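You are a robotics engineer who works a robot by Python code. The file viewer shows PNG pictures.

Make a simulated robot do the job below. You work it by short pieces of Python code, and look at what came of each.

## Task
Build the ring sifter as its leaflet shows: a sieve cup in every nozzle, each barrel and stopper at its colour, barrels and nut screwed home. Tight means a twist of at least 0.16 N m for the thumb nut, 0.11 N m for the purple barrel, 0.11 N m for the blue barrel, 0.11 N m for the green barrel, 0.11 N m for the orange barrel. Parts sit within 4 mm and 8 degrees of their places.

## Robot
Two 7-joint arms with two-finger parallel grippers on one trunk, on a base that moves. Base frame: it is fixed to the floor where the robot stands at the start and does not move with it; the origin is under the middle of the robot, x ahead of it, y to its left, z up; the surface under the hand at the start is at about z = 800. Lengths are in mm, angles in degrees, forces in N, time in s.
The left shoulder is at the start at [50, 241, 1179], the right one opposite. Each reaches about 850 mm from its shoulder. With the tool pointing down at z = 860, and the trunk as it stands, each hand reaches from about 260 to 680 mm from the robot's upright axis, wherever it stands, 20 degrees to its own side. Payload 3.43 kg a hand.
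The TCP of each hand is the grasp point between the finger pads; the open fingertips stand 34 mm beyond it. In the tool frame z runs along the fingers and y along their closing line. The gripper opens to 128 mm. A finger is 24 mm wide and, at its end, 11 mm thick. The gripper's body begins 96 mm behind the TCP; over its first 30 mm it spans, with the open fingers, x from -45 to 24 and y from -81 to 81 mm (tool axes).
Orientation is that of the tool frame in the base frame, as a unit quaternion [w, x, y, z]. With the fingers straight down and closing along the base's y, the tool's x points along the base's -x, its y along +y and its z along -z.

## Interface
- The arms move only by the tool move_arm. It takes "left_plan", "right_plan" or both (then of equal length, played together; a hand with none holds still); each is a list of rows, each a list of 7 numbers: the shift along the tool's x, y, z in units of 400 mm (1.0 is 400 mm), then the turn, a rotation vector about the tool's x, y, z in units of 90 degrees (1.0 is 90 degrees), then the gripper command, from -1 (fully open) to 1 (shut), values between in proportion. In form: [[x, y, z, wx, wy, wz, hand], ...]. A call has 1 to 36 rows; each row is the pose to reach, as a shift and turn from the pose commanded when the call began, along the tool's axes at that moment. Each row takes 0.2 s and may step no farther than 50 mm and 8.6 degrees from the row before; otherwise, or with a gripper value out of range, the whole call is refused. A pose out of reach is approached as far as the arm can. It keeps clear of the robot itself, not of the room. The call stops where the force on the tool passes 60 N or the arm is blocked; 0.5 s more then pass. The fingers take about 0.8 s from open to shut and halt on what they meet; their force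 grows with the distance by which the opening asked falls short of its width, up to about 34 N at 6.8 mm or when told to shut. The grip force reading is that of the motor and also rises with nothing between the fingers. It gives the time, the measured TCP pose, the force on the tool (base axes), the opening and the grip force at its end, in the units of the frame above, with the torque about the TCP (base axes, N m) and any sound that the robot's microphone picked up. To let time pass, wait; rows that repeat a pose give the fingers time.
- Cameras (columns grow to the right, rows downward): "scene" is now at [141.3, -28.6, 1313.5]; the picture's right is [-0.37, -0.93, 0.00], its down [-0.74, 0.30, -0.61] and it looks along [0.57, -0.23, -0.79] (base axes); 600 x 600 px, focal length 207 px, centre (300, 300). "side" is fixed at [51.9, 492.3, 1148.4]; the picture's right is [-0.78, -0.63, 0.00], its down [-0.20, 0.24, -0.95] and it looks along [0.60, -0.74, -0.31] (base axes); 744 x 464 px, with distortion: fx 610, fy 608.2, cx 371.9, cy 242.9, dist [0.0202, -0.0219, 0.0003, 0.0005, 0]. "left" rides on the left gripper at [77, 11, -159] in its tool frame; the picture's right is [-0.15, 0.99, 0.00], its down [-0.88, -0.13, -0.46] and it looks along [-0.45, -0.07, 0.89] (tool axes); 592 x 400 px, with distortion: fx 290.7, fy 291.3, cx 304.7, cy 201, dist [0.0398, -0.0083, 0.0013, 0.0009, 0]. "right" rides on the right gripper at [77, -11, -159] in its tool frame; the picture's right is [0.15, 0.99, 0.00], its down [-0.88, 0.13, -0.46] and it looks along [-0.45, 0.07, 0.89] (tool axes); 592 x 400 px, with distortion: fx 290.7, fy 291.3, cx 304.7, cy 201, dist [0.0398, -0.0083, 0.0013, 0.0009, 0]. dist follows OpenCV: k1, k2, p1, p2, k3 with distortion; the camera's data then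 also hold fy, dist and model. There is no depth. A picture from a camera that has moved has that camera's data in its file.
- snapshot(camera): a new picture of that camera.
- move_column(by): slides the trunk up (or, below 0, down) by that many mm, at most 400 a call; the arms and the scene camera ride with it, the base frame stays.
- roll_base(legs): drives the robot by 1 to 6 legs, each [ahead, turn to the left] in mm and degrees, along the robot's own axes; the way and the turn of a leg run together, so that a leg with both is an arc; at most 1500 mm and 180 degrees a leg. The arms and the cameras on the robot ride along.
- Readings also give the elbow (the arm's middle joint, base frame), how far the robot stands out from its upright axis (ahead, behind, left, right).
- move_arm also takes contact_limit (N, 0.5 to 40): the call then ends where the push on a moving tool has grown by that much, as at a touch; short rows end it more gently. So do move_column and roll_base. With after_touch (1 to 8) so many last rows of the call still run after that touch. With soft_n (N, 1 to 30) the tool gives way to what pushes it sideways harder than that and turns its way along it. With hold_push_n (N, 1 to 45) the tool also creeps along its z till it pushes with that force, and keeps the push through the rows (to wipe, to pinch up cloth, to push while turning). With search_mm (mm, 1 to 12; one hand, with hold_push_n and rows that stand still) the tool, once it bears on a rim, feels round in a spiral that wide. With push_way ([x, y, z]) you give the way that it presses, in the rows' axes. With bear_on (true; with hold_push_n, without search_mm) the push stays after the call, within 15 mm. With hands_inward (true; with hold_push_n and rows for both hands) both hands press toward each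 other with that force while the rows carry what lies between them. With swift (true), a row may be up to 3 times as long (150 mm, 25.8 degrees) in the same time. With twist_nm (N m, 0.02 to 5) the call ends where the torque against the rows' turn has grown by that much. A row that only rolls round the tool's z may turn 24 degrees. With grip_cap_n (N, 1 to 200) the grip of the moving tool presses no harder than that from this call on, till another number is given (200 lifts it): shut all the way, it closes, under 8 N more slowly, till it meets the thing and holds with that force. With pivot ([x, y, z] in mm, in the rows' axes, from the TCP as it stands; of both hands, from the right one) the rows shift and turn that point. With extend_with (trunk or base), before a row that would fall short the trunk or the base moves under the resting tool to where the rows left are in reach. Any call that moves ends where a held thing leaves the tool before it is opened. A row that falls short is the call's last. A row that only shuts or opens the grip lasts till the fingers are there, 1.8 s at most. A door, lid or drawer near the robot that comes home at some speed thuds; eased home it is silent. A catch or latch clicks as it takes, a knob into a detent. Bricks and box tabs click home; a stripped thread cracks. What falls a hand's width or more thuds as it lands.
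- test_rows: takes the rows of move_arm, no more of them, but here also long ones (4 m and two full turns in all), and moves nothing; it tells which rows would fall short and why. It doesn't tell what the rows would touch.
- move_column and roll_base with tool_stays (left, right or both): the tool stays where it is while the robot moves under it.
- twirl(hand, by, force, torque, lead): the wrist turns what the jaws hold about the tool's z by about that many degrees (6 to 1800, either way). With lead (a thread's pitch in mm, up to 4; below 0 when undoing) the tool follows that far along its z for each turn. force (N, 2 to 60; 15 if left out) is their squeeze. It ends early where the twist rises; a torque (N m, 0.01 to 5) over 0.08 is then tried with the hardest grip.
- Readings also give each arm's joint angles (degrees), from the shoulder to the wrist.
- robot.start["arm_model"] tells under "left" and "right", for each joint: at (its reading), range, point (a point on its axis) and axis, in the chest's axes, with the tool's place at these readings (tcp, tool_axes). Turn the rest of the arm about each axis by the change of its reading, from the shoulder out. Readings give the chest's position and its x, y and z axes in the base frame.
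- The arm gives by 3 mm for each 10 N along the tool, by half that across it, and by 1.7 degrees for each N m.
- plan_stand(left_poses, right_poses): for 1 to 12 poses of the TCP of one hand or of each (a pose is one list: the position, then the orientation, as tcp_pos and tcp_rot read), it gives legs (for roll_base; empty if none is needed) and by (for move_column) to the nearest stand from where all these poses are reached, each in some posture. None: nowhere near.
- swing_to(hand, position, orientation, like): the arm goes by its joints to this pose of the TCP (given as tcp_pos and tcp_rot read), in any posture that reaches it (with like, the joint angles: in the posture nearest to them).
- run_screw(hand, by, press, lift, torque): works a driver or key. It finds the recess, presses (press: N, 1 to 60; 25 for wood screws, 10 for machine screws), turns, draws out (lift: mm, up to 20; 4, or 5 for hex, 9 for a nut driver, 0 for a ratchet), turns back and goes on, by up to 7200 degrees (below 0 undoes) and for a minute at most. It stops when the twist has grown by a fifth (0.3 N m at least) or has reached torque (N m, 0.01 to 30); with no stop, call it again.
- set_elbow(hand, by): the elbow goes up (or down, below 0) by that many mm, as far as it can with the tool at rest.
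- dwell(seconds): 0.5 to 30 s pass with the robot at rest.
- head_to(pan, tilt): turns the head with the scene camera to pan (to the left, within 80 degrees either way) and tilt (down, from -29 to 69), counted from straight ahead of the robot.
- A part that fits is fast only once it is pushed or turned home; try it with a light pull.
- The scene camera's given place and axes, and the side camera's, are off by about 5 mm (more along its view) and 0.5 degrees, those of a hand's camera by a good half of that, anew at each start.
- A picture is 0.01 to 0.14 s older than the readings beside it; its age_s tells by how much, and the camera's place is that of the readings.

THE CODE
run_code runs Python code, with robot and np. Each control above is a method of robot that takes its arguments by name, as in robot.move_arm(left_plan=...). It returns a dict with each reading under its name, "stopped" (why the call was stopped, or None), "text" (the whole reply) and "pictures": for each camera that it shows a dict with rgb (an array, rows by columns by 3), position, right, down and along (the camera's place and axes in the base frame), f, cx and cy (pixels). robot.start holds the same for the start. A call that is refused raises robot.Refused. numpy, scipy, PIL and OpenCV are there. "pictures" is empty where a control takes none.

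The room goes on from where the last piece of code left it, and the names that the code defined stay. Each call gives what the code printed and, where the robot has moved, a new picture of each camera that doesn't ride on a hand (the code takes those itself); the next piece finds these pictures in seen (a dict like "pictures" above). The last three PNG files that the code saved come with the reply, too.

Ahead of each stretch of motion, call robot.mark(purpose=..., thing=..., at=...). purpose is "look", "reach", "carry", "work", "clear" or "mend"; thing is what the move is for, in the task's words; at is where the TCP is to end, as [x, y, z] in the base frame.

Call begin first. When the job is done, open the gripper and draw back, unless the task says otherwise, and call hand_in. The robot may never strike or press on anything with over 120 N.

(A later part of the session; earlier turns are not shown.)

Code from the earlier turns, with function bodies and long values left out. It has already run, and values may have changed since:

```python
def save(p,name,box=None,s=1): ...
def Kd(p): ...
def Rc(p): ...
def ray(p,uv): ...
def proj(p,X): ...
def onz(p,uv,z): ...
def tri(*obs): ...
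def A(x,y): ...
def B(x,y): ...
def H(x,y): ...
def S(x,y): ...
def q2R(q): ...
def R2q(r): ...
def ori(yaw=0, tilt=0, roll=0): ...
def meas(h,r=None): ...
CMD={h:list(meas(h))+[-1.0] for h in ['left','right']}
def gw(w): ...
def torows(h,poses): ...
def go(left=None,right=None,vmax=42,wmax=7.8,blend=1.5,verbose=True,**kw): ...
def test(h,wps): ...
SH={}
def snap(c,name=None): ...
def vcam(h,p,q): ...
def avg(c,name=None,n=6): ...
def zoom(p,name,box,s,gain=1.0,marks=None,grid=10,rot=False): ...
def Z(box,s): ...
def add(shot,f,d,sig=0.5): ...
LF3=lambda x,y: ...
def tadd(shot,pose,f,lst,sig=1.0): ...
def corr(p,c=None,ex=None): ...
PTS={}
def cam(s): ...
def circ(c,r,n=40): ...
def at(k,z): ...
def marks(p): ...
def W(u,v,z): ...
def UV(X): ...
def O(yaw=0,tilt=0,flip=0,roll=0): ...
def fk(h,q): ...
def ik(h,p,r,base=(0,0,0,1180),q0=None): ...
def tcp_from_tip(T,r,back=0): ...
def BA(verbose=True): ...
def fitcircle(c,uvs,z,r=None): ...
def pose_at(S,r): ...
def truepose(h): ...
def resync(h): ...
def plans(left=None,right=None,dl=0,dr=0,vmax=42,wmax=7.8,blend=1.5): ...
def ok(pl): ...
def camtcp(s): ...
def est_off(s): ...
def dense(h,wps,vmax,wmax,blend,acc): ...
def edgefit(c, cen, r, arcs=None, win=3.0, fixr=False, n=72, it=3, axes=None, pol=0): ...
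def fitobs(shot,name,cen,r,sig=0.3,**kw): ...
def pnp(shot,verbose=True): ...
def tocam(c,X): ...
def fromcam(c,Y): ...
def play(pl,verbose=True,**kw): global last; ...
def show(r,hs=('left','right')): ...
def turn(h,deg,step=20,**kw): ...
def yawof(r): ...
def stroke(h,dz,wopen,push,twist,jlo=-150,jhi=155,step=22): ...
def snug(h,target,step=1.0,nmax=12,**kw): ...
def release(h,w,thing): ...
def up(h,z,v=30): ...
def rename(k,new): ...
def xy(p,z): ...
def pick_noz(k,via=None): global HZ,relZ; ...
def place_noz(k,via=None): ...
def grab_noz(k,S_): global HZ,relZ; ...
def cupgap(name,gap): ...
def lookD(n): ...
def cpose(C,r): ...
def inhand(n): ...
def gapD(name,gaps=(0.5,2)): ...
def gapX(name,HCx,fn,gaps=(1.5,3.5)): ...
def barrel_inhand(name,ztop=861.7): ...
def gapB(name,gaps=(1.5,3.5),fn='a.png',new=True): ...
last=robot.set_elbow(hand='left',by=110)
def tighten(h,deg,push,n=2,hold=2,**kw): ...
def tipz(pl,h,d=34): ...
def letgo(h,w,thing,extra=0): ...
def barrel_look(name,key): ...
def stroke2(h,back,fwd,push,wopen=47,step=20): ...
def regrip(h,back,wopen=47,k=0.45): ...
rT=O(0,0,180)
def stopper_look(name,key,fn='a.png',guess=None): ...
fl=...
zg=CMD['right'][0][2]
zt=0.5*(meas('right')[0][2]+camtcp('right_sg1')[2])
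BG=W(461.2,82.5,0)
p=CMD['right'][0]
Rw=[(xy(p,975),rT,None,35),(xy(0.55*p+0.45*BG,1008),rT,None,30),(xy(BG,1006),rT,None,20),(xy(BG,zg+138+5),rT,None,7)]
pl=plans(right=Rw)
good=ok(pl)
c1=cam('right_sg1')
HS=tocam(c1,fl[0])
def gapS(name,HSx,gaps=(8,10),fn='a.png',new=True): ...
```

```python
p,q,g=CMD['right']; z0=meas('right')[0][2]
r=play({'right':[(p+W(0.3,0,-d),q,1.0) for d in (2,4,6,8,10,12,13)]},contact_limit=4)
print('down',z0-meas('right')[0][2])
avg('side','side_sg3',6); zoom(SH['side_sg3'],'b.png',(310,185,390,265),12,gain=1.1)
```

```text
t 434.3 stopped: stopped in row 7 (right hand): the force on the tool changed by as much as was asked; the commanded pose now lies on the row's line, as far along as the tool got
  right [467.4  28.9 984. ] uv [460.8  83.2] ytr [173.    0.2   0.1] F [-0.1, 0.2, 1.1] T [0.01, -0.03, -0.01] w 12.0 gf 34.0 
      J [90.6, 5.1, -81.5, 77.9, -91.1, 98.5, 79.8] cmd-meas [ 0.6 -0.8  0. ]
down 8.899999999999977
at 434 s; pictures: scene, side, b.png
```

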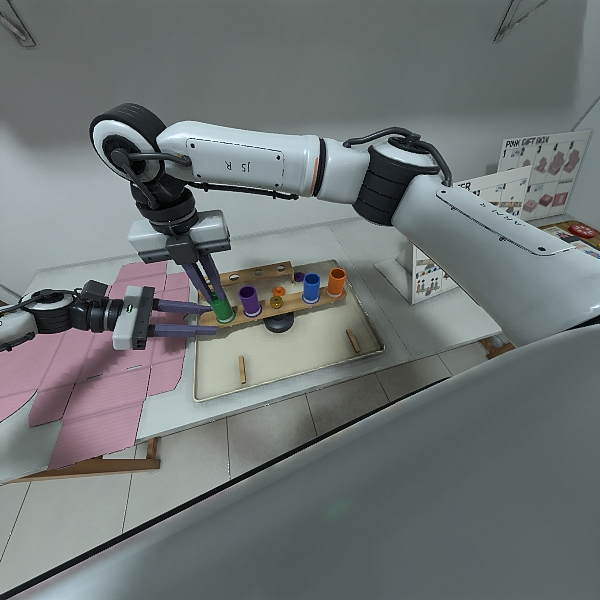

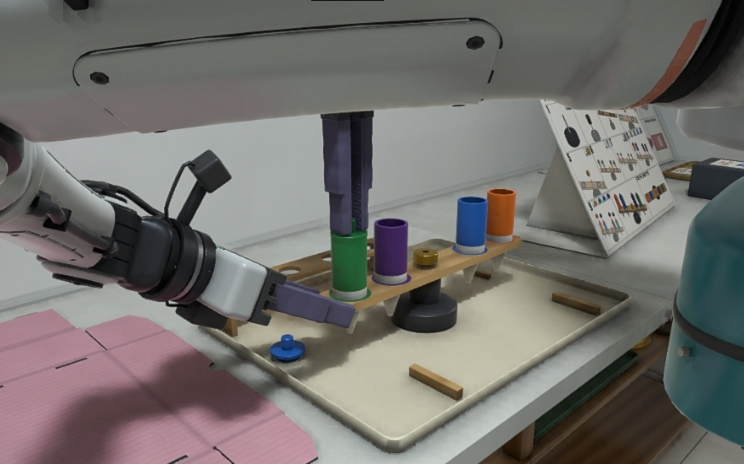

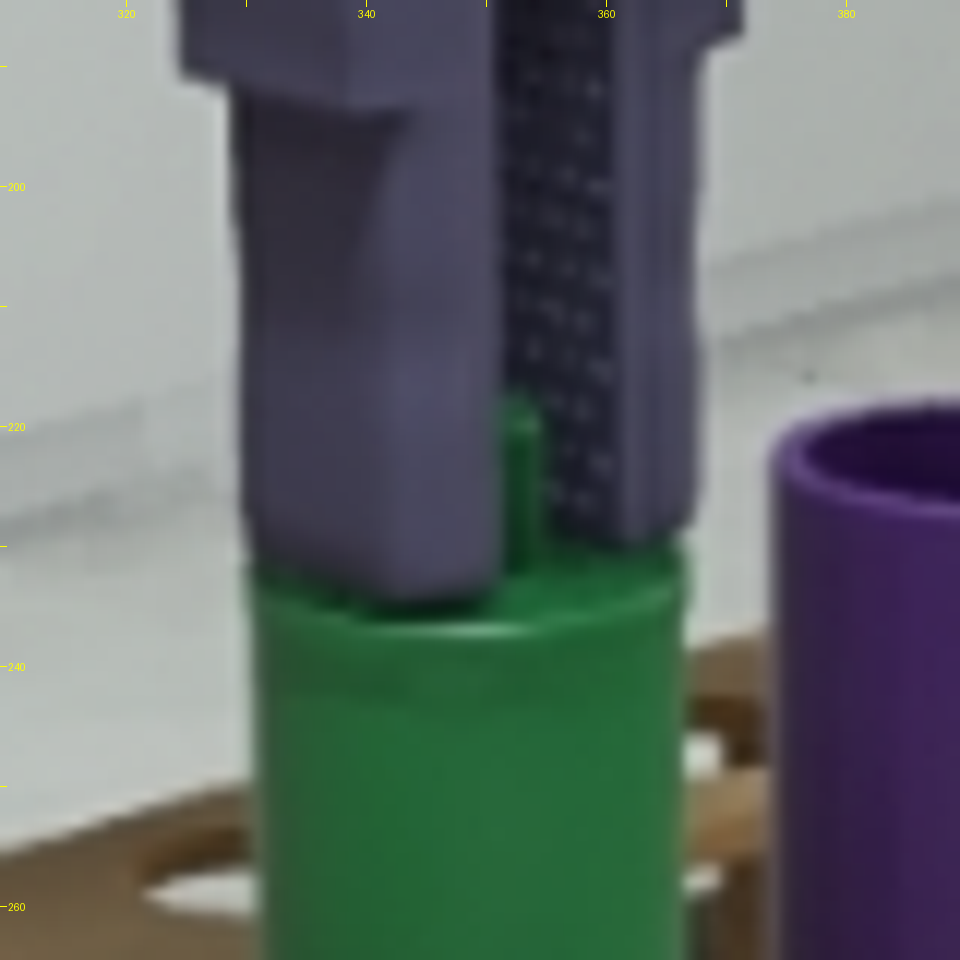

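```python
robot.mark(purpose='work',thing='green stopper',at=list(meas('right')[0]))
p,q,g=CMD['right']; pz=meas('right')[0].copy()
r=play({'right':[(p,q,1.0)]*6},hold_push_n=20); show(last,('left',))
avg('side','side_sg4',6); zoom(SH['side_sg4'],'a.png',(310,200,390,330),7,gain=1.2)
```

```text
t 435.7 stopped: None
  right [467.4  29.8 980.4] uv [460.7  84.1] ytr [173.    0.1   0. ] F [-1.2, -0.3, 20.0] T [-0.07, 0.14, -0.03] w 12.1 gf 33.9 
      J [90.3, 5.0, -81.7, 77.8, -91.3, 98.2, 79.7] cmd-meas [0. 0. 0.]
t 435.7 stopped: None
  left [473.1  84.3 881.3] uv [460.  138.9] ytr [ 83.9 -60.5  -0.2] F [1.7, 0.8, -11.4] T [-0.16, 0.01, 0.1] w 47.2 gf 34.1 
      J [84.7, 44.5, -114.5, 84.1, -16.6, 48.0, -103.0] cmd-meas [0.8 0.4 3.7]
at 436 s; pictures: scene, side, a.png
```

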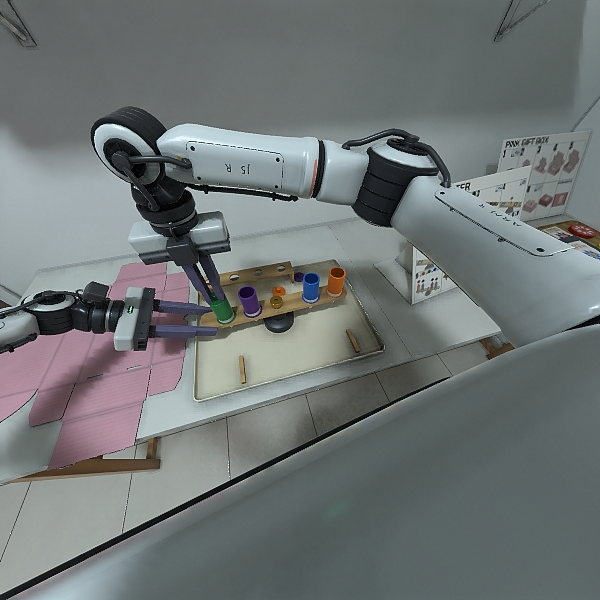

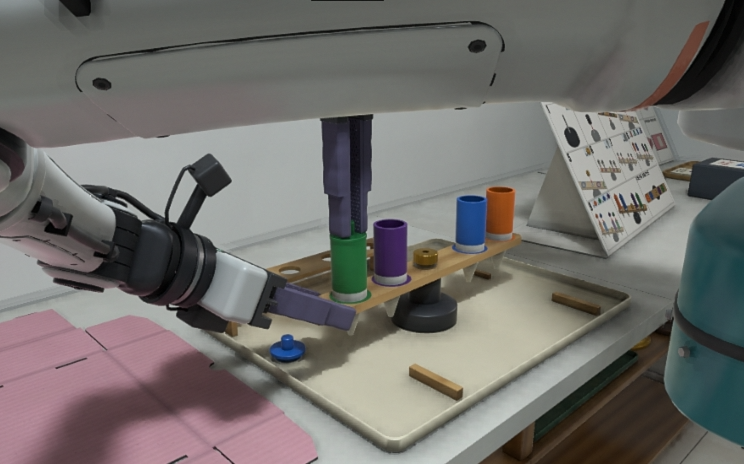

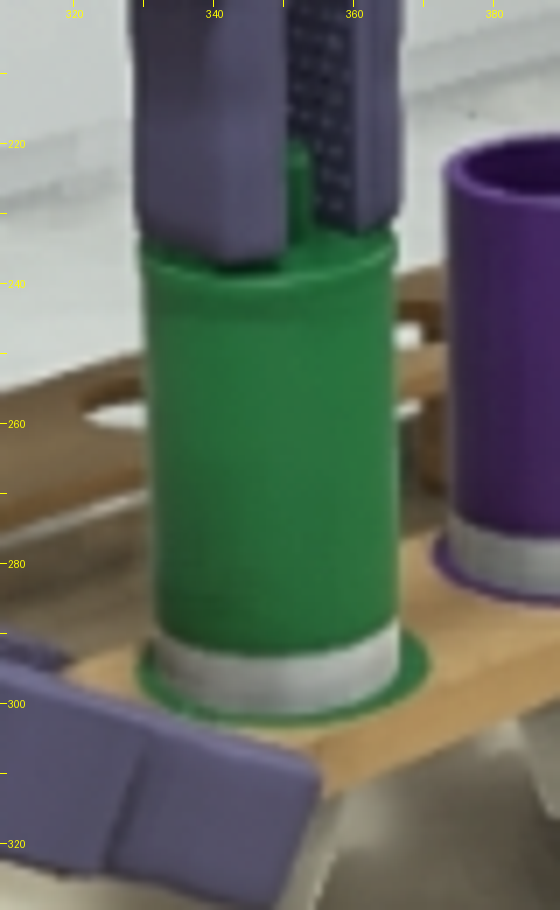

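```python
p,q,g=CMD['right']
r=play({'right':[(p+[0,0,d],q,1.0) for d in (5,10,13,14.5)]}); print('above touch',meas('right')[0][2]-pz[2]); show(last,('left',))
avg('side','side_sg5',6); zoom(SH['side_sg5'],'a.png',(310,200,390,330),7,gain=1.2)
```

```text
t 436.9 stopped: None
  right [466.6  29.2 986.7] uv [460.   83.4] ytr [173.    0.2   0.1] F [-0.4, 0.5, -0.1] T [-0.01, -0.01, 0.0] w 12.1 gf 33.8 
      J [90.8, 5.2, -81.4, 78.0, -90.8, 98.7, 79.9] cmd-meas [0.8 0.6 8.2]
above touch 2.7000000000000455
t 436.9 stopped: None
  left [473.6  84.1 883.5] uv [460.6 138.8] ytr [ 83.6 -59.8  -0.2] F [-0.4, -0.6, -1.2] T [0.3, -0.07, 0.03] w 47.2 gf 33.8 
      J [85.8, 44.5, -115.0, 84.6, -17.2, 47.8, -102.1] cmd-meas [0.3 0.6 1.5]
at 437 s; pictures: scene, side, a.png
```

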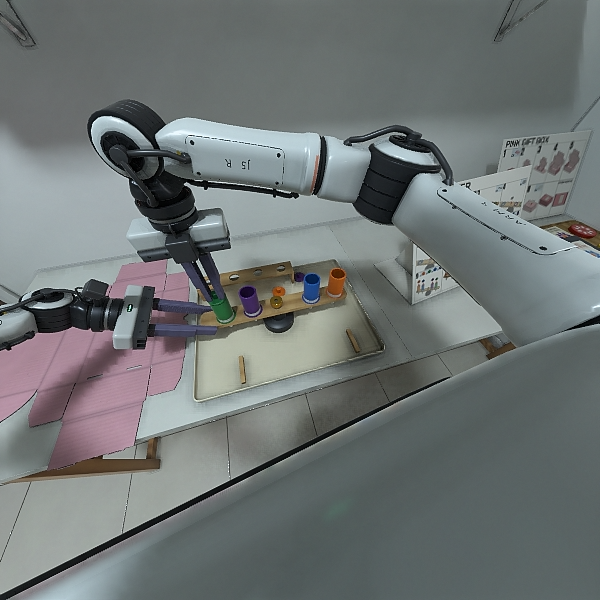

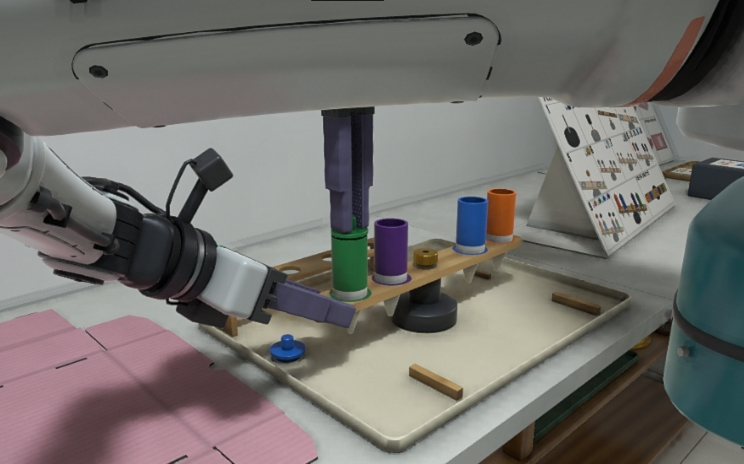

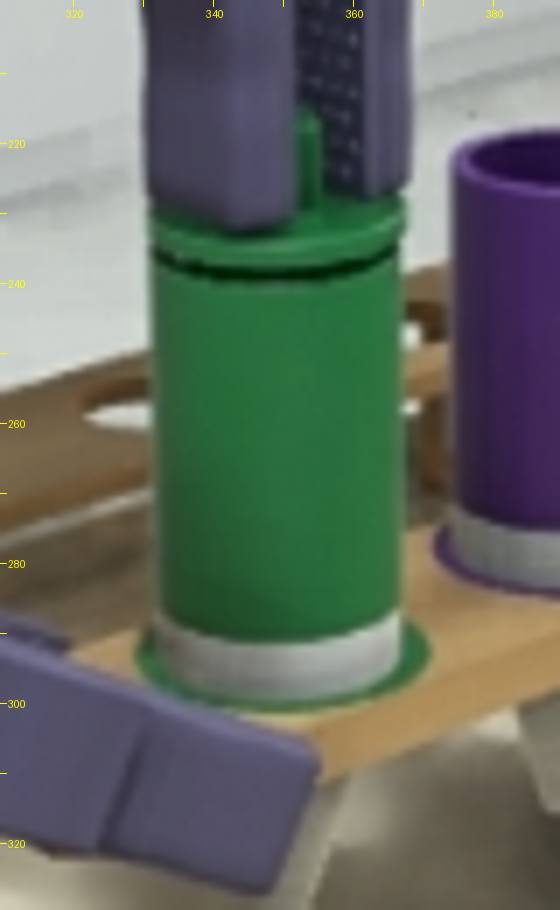

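```python
print(list(SH.keys()))
avg('side','side_leaf',12); zoom(SH['side_leaf'],'a.png',(560,110,690,260),8,gain=1.1)
avg('scene','scene_leaf',12); zoom(SH['scene_leaf'],'b.png',(400,160,540,310),8,gain=1.1)
```

```text
['scene0', 'side0', 'left0', 'right0', 'leaf1', 'scene1', 'side1', 'left1', 'left2', 'right2', 'left3', 'side3', 'right4', 'right5', 'right6', 'side6', 'right7', 'left7', 'right8', 'left8', 'right9', 'left9', 'right10', 'right11', 'side11', 'right12', 'right13', 'right14', 'left15', 'left16', 'left17', 'left18', 'left19', 'side19', 'side20', 'left21', 'left22', 'left23', 'left24', 'left25', 'left26', 'side26', 'left27', 'right27', 'left28', 'right28', 'right29', 'right30', 'left30', 'right31', 'left31', 'right32', 'left32', 'left33', 'side34', 'right34', 'right35', 'right36', 'right37', 'left37', 'right38', 'side38', 'right39', 'side39', 'right_noz2', 'right_noz2g', 'right_phP', 'right_phP2', 'right_noz3', 'right_noz3g', 'right_phO', 'side40', 'right41', 'right_noz4', 'right_noz4g', 'right_phB', 'right_phB2', 'right_cupC', 'right42', 'right43', 'right44', 'side44', 'right45', 'right46', 'right47', 'side47', 'right_cupD', 'right_cupD2', 'scene_now', 'side_now', 'right_cupD3', 'side_D', 'right_cupD4', 'right_cupD5', 'right_cupD6', 'right_cupD7', 'right_cupD8', 'right_cupD9', 'right_D10', 'side_D10', 'right_D11', 'side_D11', 'right_D12', 'side_D12', 'left_cupA', 'right_cupB', 'left_A2', 'right_B2', 'left_A3', 'right_B3', 'side_AB3', 'left_A4', 'right_B4', 'side_AB4', 'left_A5', 'right_B5', 'side_AB5', 'left_H', 'right_bl1', 'side_bl1', 'right_bl2', 'right_bl3', 'left_bl3', 'scene_bl3', 'right_bl4', 'right_bl5', 'right_bl6', 'right_bl7', 'side_bl7', 'side_bl8', 'side_bl9', 'right_or1', 'right_or2', 'right_or3', 'side_or3', 'side_or4', 'right_or4', 'side_or5',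 'side_or6', 'right_gr1', 'side_gr1', 'right_gr2', 'right_gr3', 'side_gr3', 'right_gr4', 'side_gr4', 'side_gr5', 'side_gr6', 'right_pu1', 'right_pu2', 'right_pu3', 'side_pu3', 'right_pu4', 'side_pu4', 'side_pu5', 'right_sg1', 'right_sg2', 'side_sg2', 'side_sg3', 'side_sg4', 'side_sg5']
at 437 s; pictures: a.png, b.png
```

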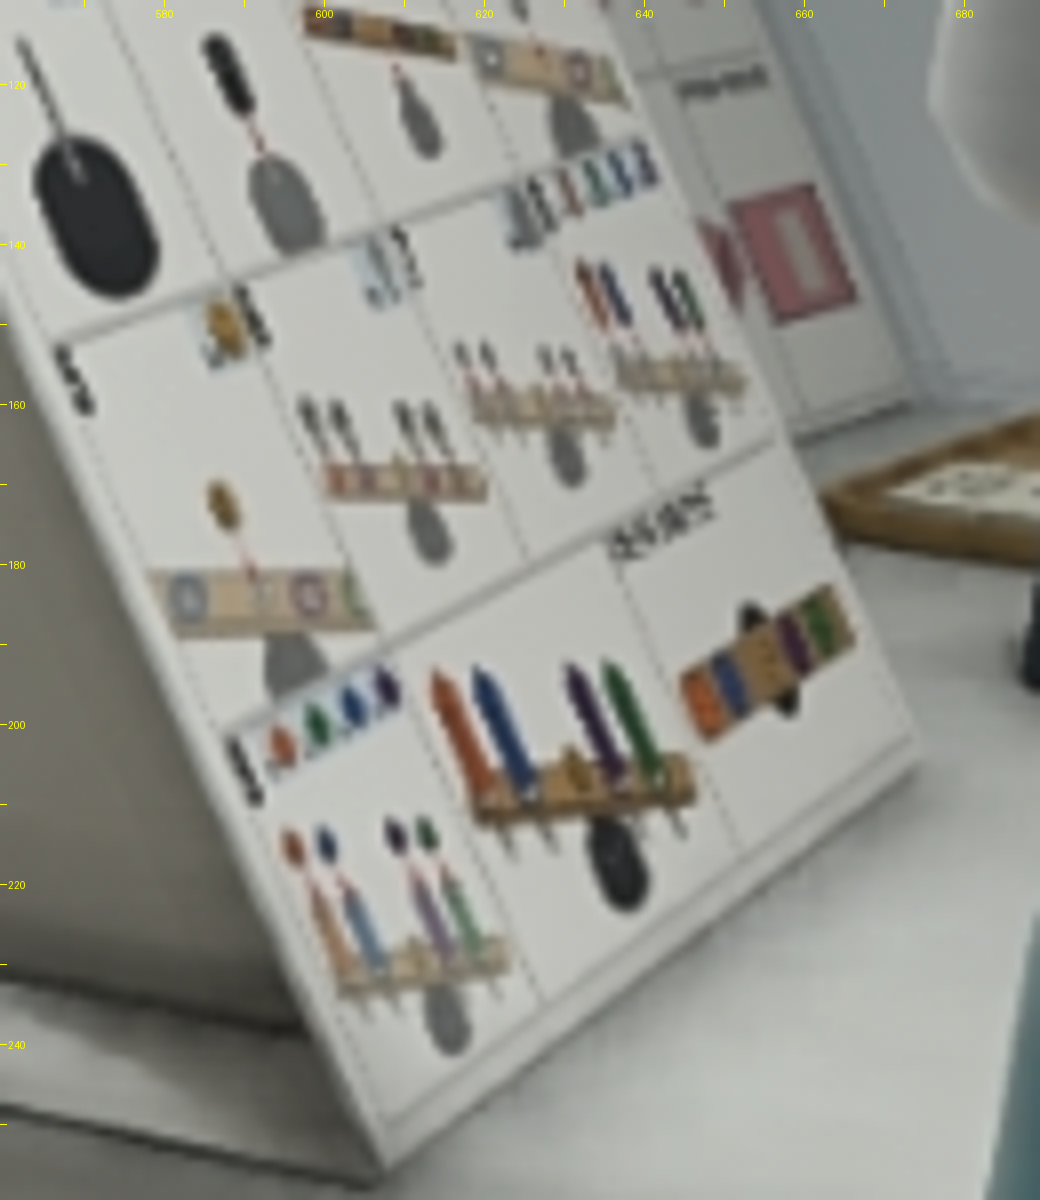

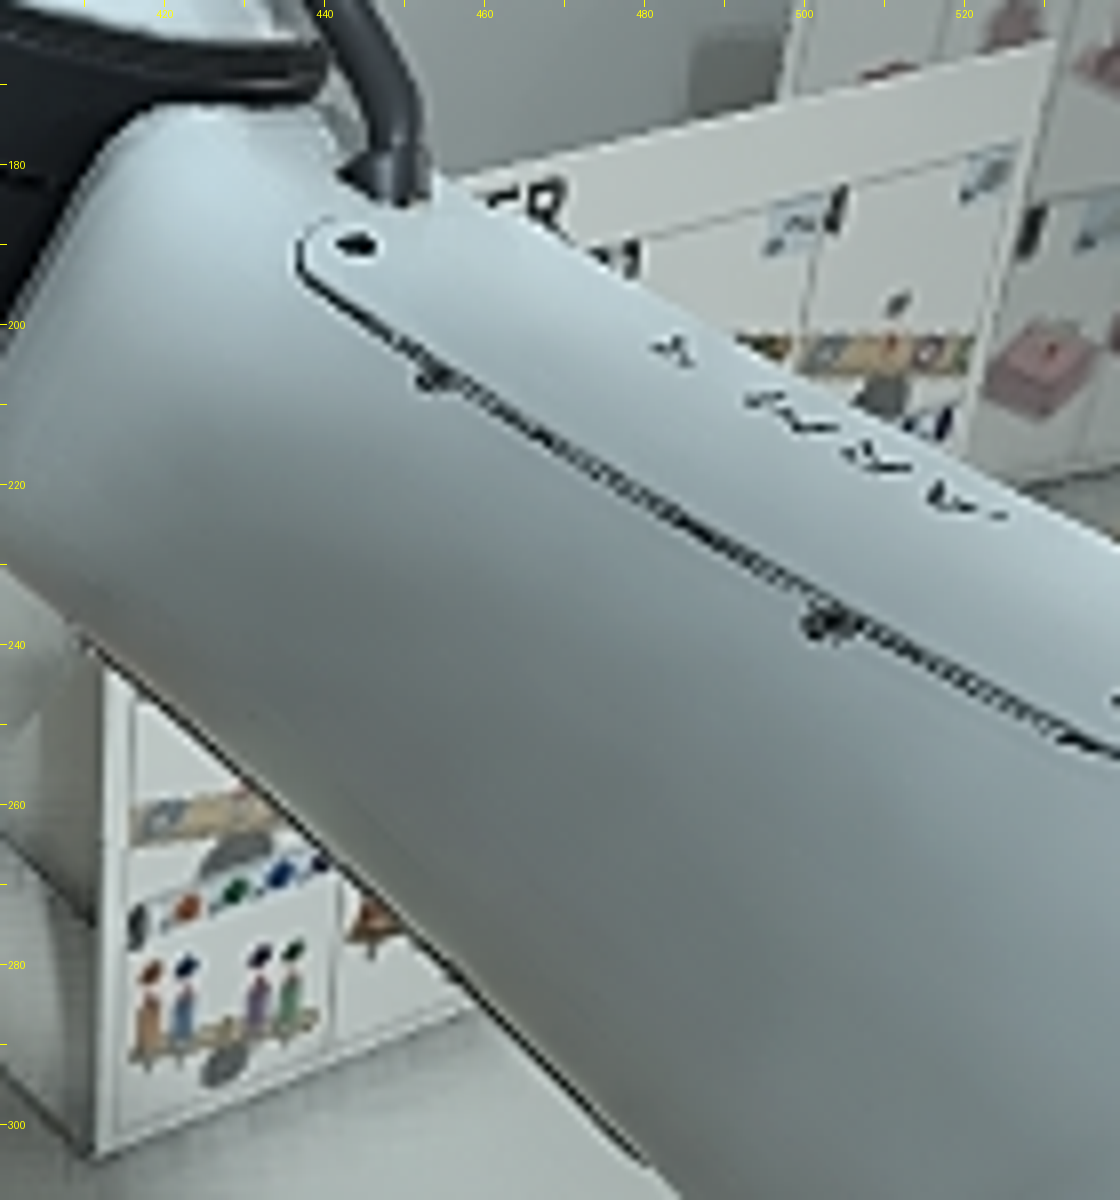

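```python
resync('right'); p,q,g=CMD['right']
r=play({'right':[(p+W(0.3,0.3,-d),q,1.0) for d in (1.5,3,4.5,6)]},contact_limit=4)
letgo('right',26,'green stopper')
p=CMD['right'][0]
Rw=[(xy(p,1006),rT,gw(28),15),(W(540,-42,1000),rT,gw(30),40),(at('sorange',940),rT,gw(30),35),(at('sorange',872),rT,gw(30),28),(at('sorange',850.5),rT,gw(30),10)]
pl=plans(right=Rw); good=ok(pl); print(len(pl['right']),good); tipz(pl,'right')
if good:
    robot.mark(purpose='reach',thing='orange stopper',at=list(at('sorange',850)))
    r=play(pl); c,fl,kn=stopper_look('right_so1','sorange')
    avg('side','side_so1',6); zoom(SH['side_so1'],'b.png',(310,200,390,330),7,gain=1.2)
```

```text
t 438.4 stopped: stopped in row 4 (right hand): the force on the tool changed by as much as was asked; the commanded pose now lies on the row's line, as far along as the tool got
  right [466.1  29.1 981.1] uv [459.5  83.3] ytr [173.    0.2   0.1] F [-0.2, -0.4, 0.5] T [0.01, -0.03, 0.0] w 12.1 gf 34.2 
      J [90.5, 5.0, -81.6, 77.9, -91.1, 98.3, 79.9] cmd-meas [ 0.8 -0.   0. ]
14 True
[461.6  83.  953. ] 173 26
[462.4  81.8 965. ] 173 28
[473.   65.  970.9] 173 28
[492.6  33.8 969.6] 173 30
[512.5   1.9 968.1] 173 30
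[531.7 -28.8 965. ] 173 30
[544.2 -48.6 946.2] 173 30
[550.5 -58.5 916.3] 173 30
[553.2 -62.7 888.4] 173 30
[553.2 -62.7 862. ] 173 30
[553.2 -62.7 839.8] 173 30
[553.2 -62.7 827.8] 173 30
[553.2 -62.7 819.4] 173 30
[553.2 -62.7 816.5] 173 30
t 442.4 stopped: None
  right [ 540.3 -127.6  850.7] uv [551.5 -63.7] ytr [173.6   0.1   0. ] F [-0.2, 0.1, -0.2] T [0.0, 0.02, -0.01] w 30.5 gf 0.1 
      J [78.3, 23.3, -86.6, 73.9, -99.9, 85.9, 57.2] cmd-meas [ 1.8  0.8 -0.2]
flange [554.4 -62.8 814. ] 0.13 knob [554.5 -62.7 828. ] [ 5.3  0.1 65. ] tool [ 1.6 -0.3 21.9] px [[303.7 179.3]]
at 442 s; pictures: scene, side, a.png, b.png
```

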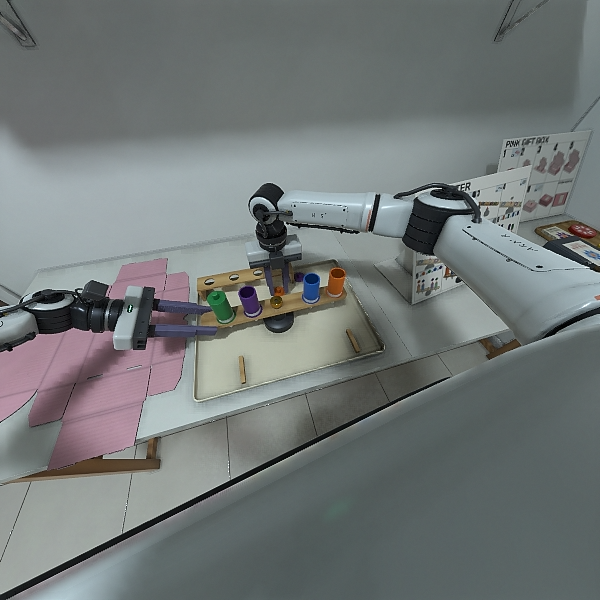

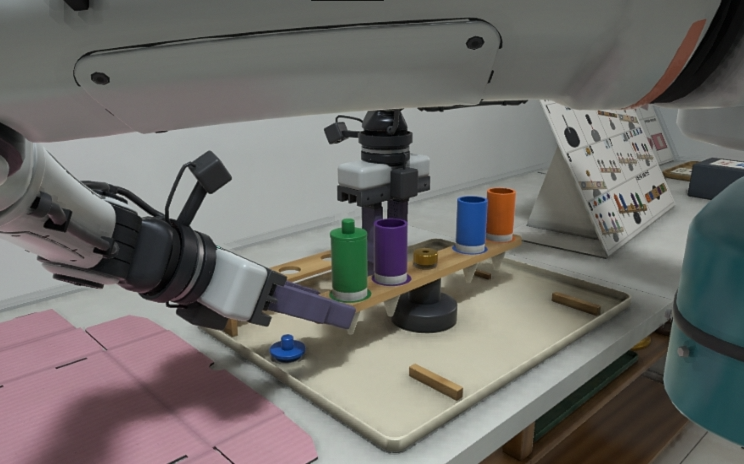

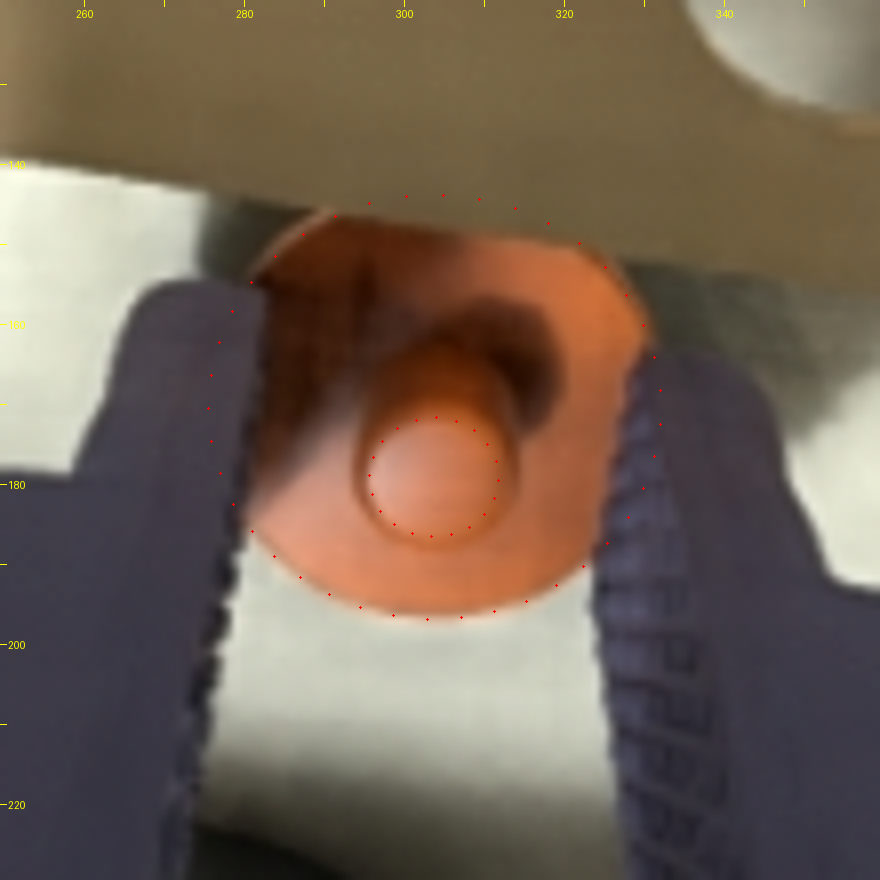

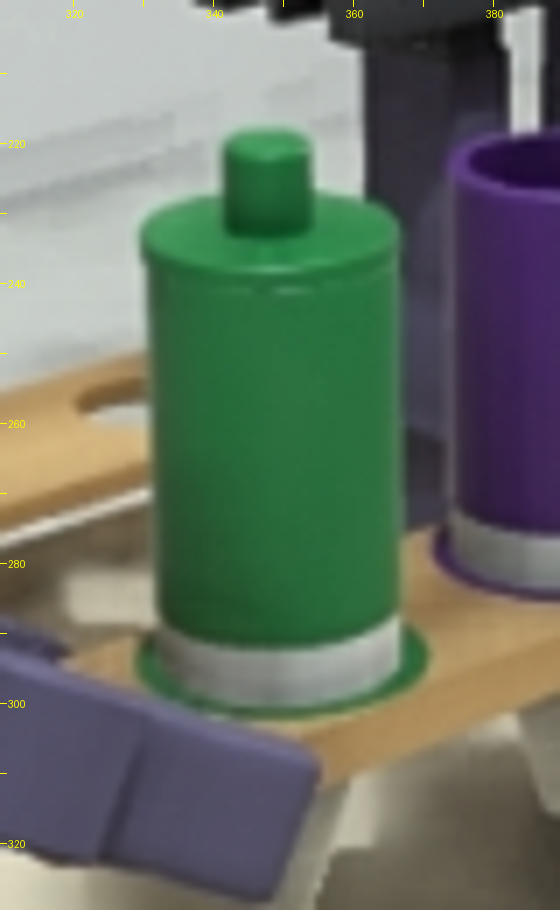

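```python
def stopper_carry(name,key,tgt,rot,via,xoff,thing,hover=7):
    r=play({'right':[(CMD['right'][0],CMD['right'][1],1.0)]},verbose=False); print('w',r['right_gripper_width'])
    p=CMD['right'][0]; zg=p[2]; T=tgt-rot.apply([xoff,0,0])
    Rw=via(p,T)+[(xy(T,1008),rot,None,22),(xy(T,zg+137+hover),rot,None,7)]
    pl=plans(right=Rw); good=ok(pl); tipz(pl,'right',46)
    if good:
        robot.mark(purpose='carry',thing=thing,at=list(xy(tgt,985)))
        play(pl)
    return good
def side_zoom(name,X,fn='b.png'):
    avg('side',name,6); u,v=proj(cam(name),X)[0]; u=int(u); v=int(v)
    zoom(SH[name],fn,(u-35,v-40,u+35,v+30),13,gain=1.15)
HSo=tocam(c,fl[0]); BO=W(461.3,-198.3,0)
stopper_carry('so','sorange',BO,rT,lambda p,T:[(xy(p,972),rT,None,35),(W(520,-140,1010),rT,None,32)],1.4,'orange stopper')
gapS('right_so2',HSo,gaps=(9,12)); side_zoom('side_so2',xy(BO,945))
```

```text
w 12.3
[553.2 -62.7 815.5] 173 0
[553.2 -62.7 846.5] 173 0
[553.2 -62.7 880.8] 173 0
[552.5 -64.3 913.1] 173 0
[545.9 -79.7 934.2] 173 0
[ 534.7 -105.8  947.2] 173 0
[ 523.1 -131.3  959.2] 173 0
[ 509.5 -150.2  963.6] 173 0
[ 494.3 -164.9  963.1] 173 0
[ 478.9 -179.9  962.6] 173 0
[ 464.9 -193.5  961.5] 173 0
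[ 459.9 -198.3  956.8] 173 0
[ 459.9 -198.3  950.7] 173 0
[ 459.9 -198.3  948.5] 173 0
t 446.7 stopped: None
  right [ 433.1 -251.   994.6] uv [ 459.4 -198.8] ytr [173.6   0.2   0. ] F [-0.3, 0.1, -0.9] T [0.0, 0.01, -0.01] w 12.3 gf 33.8 
      J [88.1, 53.8, -76.5, 108.8, -87.1, 101.8, 61.6] cmd-meas [ 0.5  0.4 -0.1]
flange bottom [ 0.2 -0.1 -3.5] 0.06 [ 459.7 -198.   953.8]
9 barrel top [ 0.1 -0.9 -9. ] 0.28 barrel foot [  0.9   1.7 -66.6] 0.14
12 barrel top [  0.5   1.1 -12. ] 0.07 barrel foot [  0.3   1.7 -69.6] 0.15
at 447 s; pictures: scene, side, a.png, b.png
```

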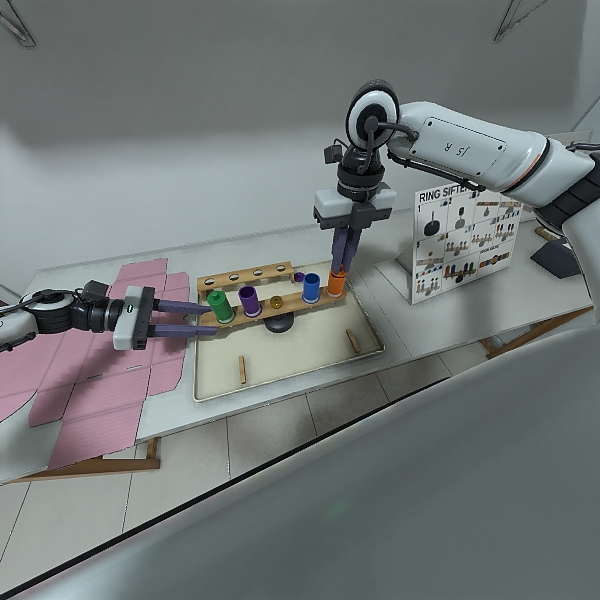

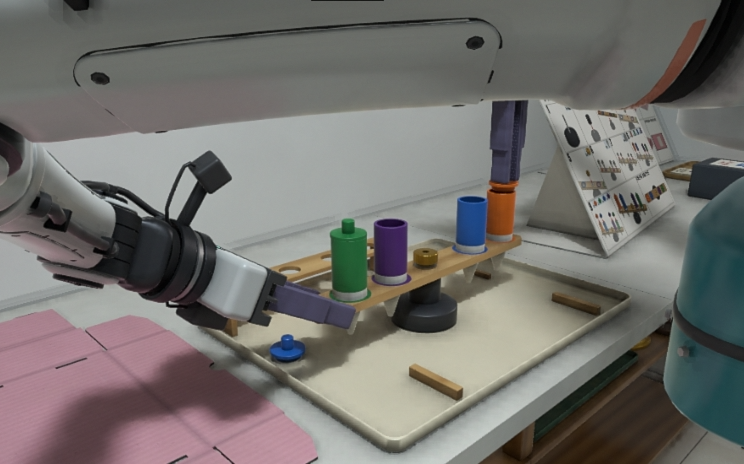

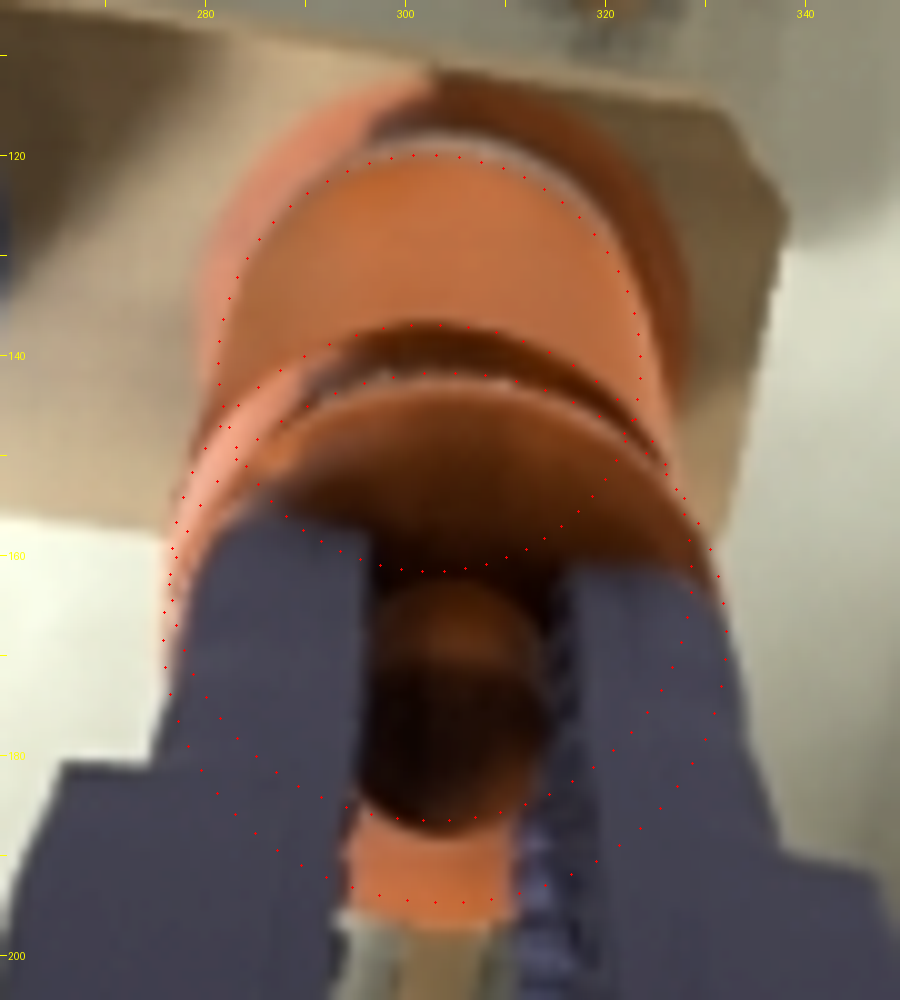

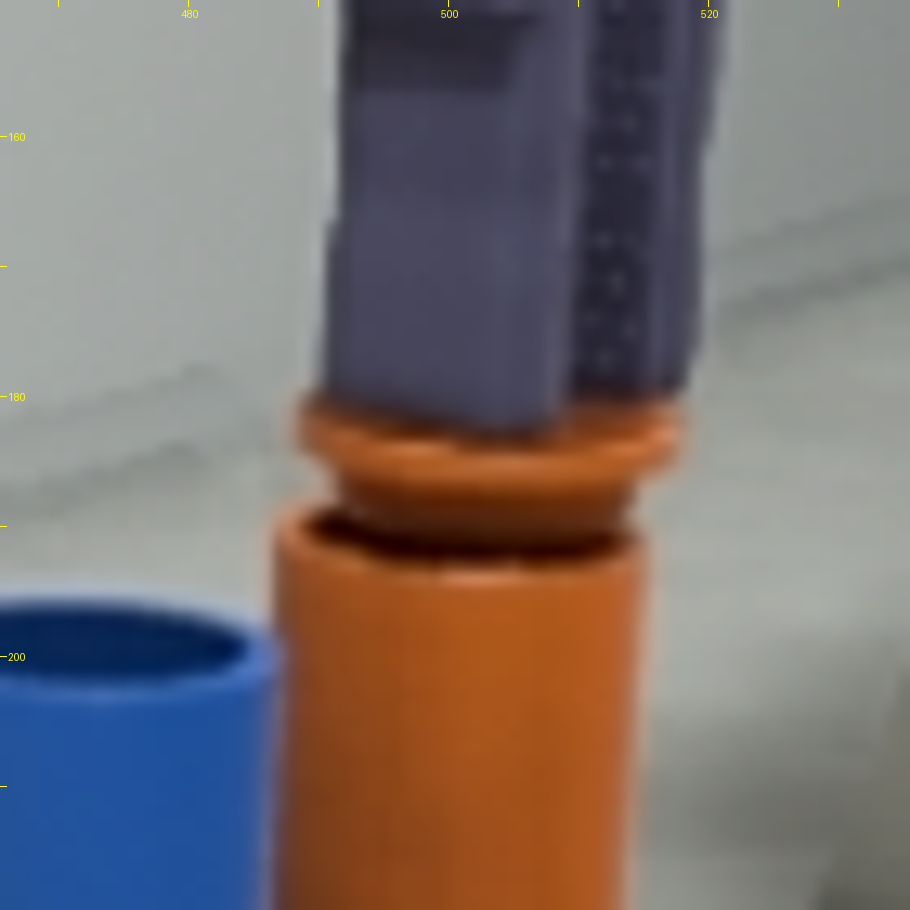

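```python
def seat(du,dv,push=10,depth=15):
    p,q,g=CMD['right']; z0=meas('right')[0][2]
    r=play({'right':[(p+W(du,dv,-d),q,1.0) for d in [0.3]+list(np.arange(2,depth+.1,2))]},contact_limit=4)
    d=z0-meas('right')[0][2]; print('down',d); return d
d=seat(1.5,1.6); side_zoom('side_so3',xy(BO,945))
```

```text
t 449.0 stopped: stopped in row 8 (right hand): the force on the tool changed by as much as was asked; the commanded pose now lies on the row's line, as far along as the tool got
  right [ 434.1 -249.3  981.8] uv [ 460.2 -197. ] ytr [173.6   0.1   0. ] F [-0.1, -0.7, 0.1] T [-0.04, 0.04, -0.01] w 12.3 gf 35.1 
      J [86.9, 53.7, -77.0, 108.7, -88.3, 100.6, 61.5] cmd-meas [1.2 0.1 0. ]
down 12.800000000000068
at 449 s; pictures: scene, side, b.png
```

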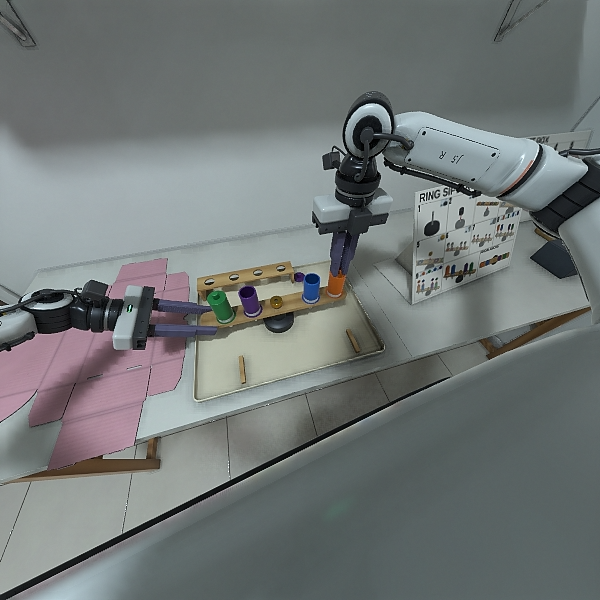

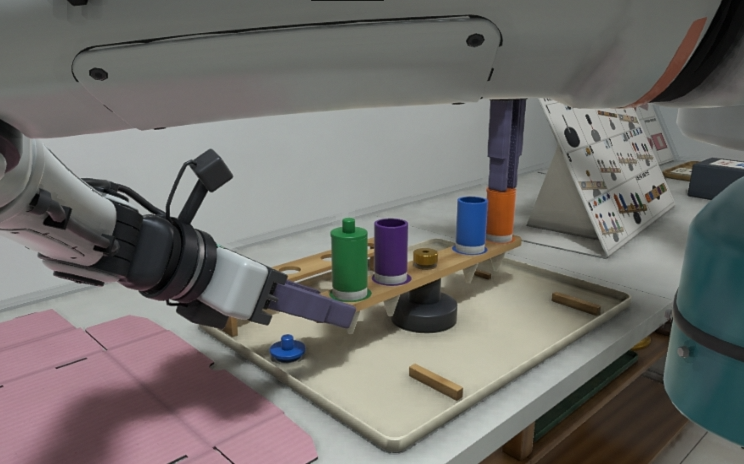

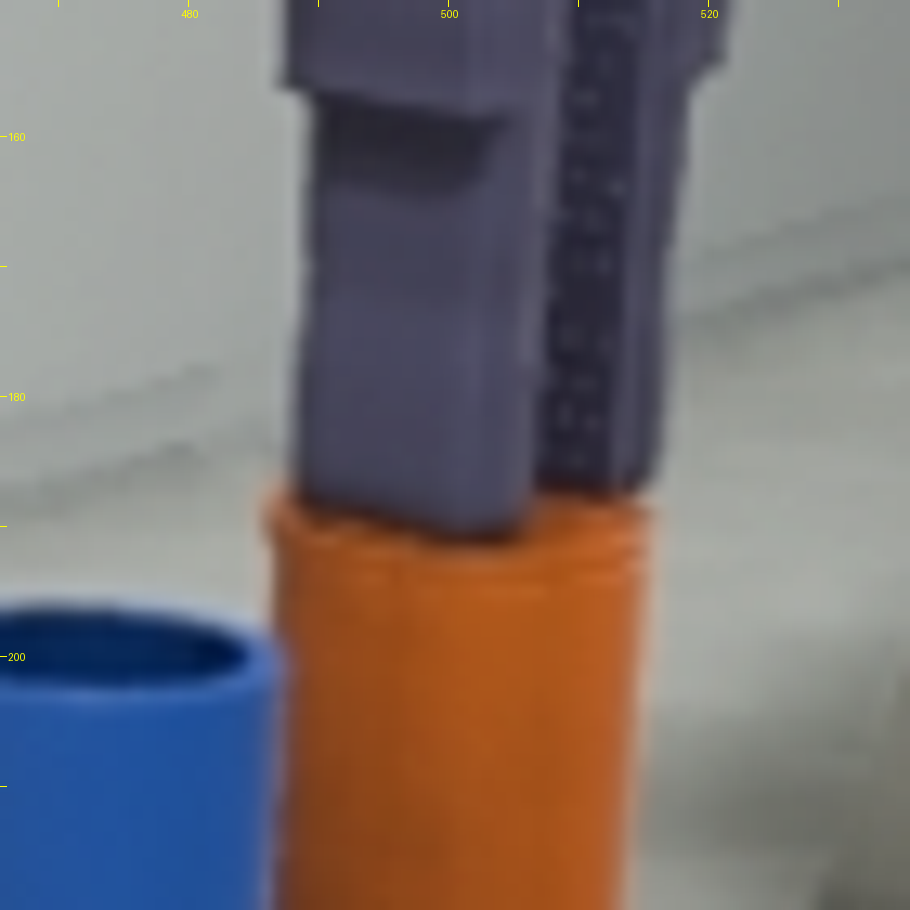

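```python
letgo('right',26,'orange stopper')
p=CMD['right'][0]; rU=O(90,0,0); tP=at('spurple',850.5)+W(0,-1.5,0)
Rw=[(xy(p,1006),ori(163),gw(28),15),(W(570,-160,995),ori(110),gw(30),35),(xy(tP,930),ori(88),gw(30),30),(xy(tP,872),rU,gw(30),25),(tP,rU,gw(30),10)]
pl=plans(right=Rw); good=ok(pl); print(len(pl['right']),good); tipz(pl,'right')
if good:
    robot.mark(purpose='reach',thing='purple stopper',at=list(tP))
    r=play(pl); c,fl,kn=stopper_look('right_sp1','spurple')
```

```text
18 True
[ 460.7 -197.1  952.9] 171 26
[ 461.3 -197.   965. ] 166 28
[ 469.6 -194.1  970.9] 159 28
[ 484.7 -189.   969.6] 151 28
[ 499.8 -183.8  968.1] 144 30
[ 515.3 -178.6  966.5] 137 30
[ 530.7 -173.4  965. ] 129 30
[ 545.8 -168.2  963.4] 122 30
[ 561.2 -162.9  961.6] 114 30
[ 573.8 -157.   950.6] 107 30
[ 583.  -150.5  929.7] 99 30
[ 592.  -144.   907.6] 92 30
[ 596.7 -140.5  884.5] 87 30
[ 597.  -140.3  861.1] 85 30
[ 597.  -140.3  840.2] 84 30
[ 597.  -140.3  828. ] 83 30
[ 597.  -140.3  819.6] 83 30
[ 597.  -140.3  816.5] 83 30
t 453.7 stopped: None
  right [ 577.  -208.6  852.1] uv [ 597.4 -139.9] ytr [83.2  0.3 -0.1] F [-0.1, 0.8, 0.7] T [0.0, 0.02, -0.01] w 30.4 gf 0.0 
      J [77.0, 28.8, -82.3, 65.9, -100.9, 86.3, 133.6] cmd-meas [-0.4 -0.4 -1.6]
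flange [ 598.9 -139.1  814. ] 0.25 knob [ 598.8 -138.8  828. ] [ 6.2  0.1 52. ] tool [-1.7 -0.7 22.5] px [[302.8 183.6]]
at 454 s; pictures: scene, side, a.png
```

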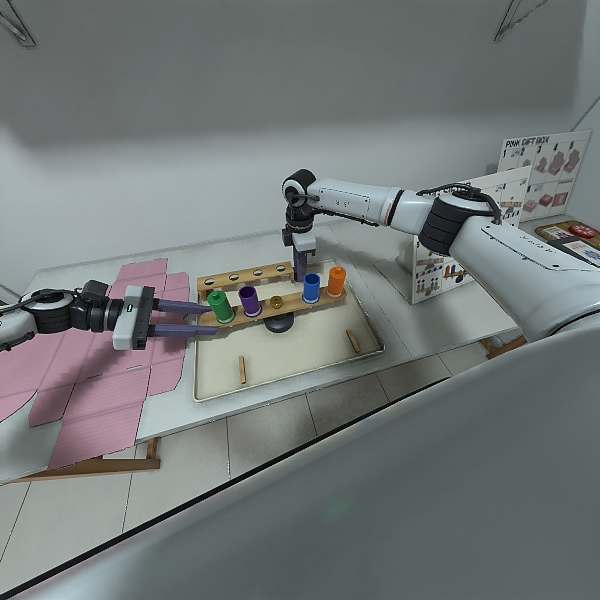

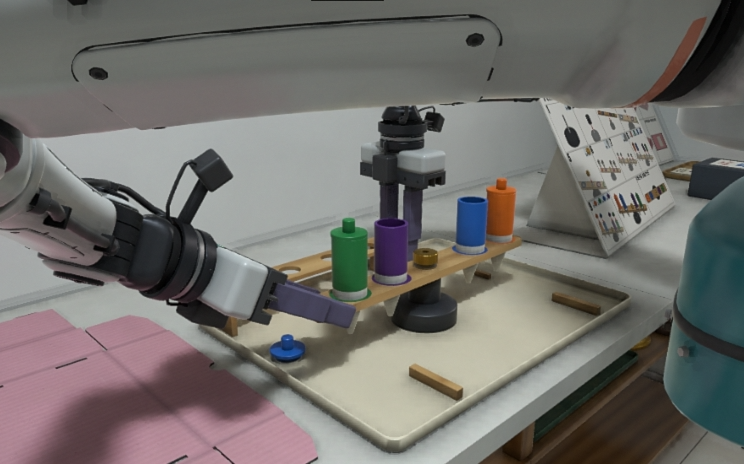

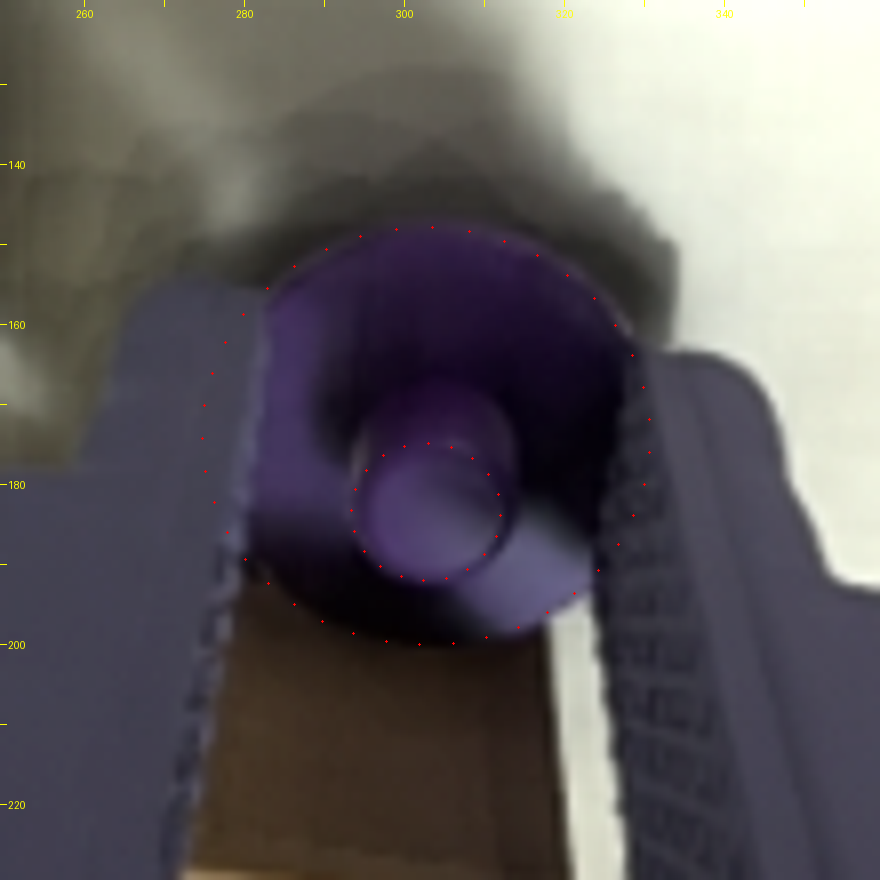

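```python
HSp=tocam(c,fl[0]); BP=W(461.0,18.0,0)
stopper_carry('sp','spurple',BP,rT,lambda p,T:[(p+W(0,-7,14),rU,None,12),(xy(p+W(0,-8,0),930),ori(100),None,30),(W(530,-60,1008),ori(138),None,35)],-1.4,'purple stopper',hover=6)
gapS('right_sp2',HSp,gaps=(9,11)); side_zoom('side_sp2',xy(BP,945))
```

```text
w 12.5
[ 597.  -142.1  808. ] 83 0
[ 597.  -146.1  820.4] 84 0
[ 597.  -147.7  845.4] 90 0
[ 596.1 -147.   873.9] 98 0
[ 588.  -136.4  894.4] 105 0
[ 574.6 -118.7  910.1] 113 0
[ 561.1 -101.   925.8] 120 0
[547.6 -83.2 941.5] 128 0
[534.1 -65.5 956.1] 136 0
[520.2 -48.7 962. ] 143 0
[506.1 -32.4 962. ] 150 0
[492.  -16.1 962. ] 158 0
[478.1  -0.1 962. ] 165 0
[466.   13.9 961. ] 171 0
[462.4  18.  955.9] 173 0
[462.4  18.  949.7] 173 0
[462.4  18.  947.5] 173 0
t 458.2 stopped: None
  right [462.2 -35.3 995.4] uv [463.2  18.9] ytr [173.   -0.2  -0.1] F [0.2, -1.1, 0.7] T [-0.01, -0.03, 0.01] w 12.5 gf 33.6 
      J [90.7, 16.6, -79.8, 89.0, -89.7, 100.2, 79.6] cmd-meas [-0.9 -0.8 -1.9]
flange bottom [-0.1 -0.8 -3.5] 0.12 [461.7  18.4 955.1]
9 barrel top [ 1.  -1.1 -9. ] 0.02 barrel foot [  0.7  -0.5 -66.6] 0.13
11 barrel top [  0.4  -1.2 -11. ] 0.0 barrel foot [  0.2  -0.5 -68.6] 0.13
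at 458 s; pictures: scene, side, a.png, b.png
```

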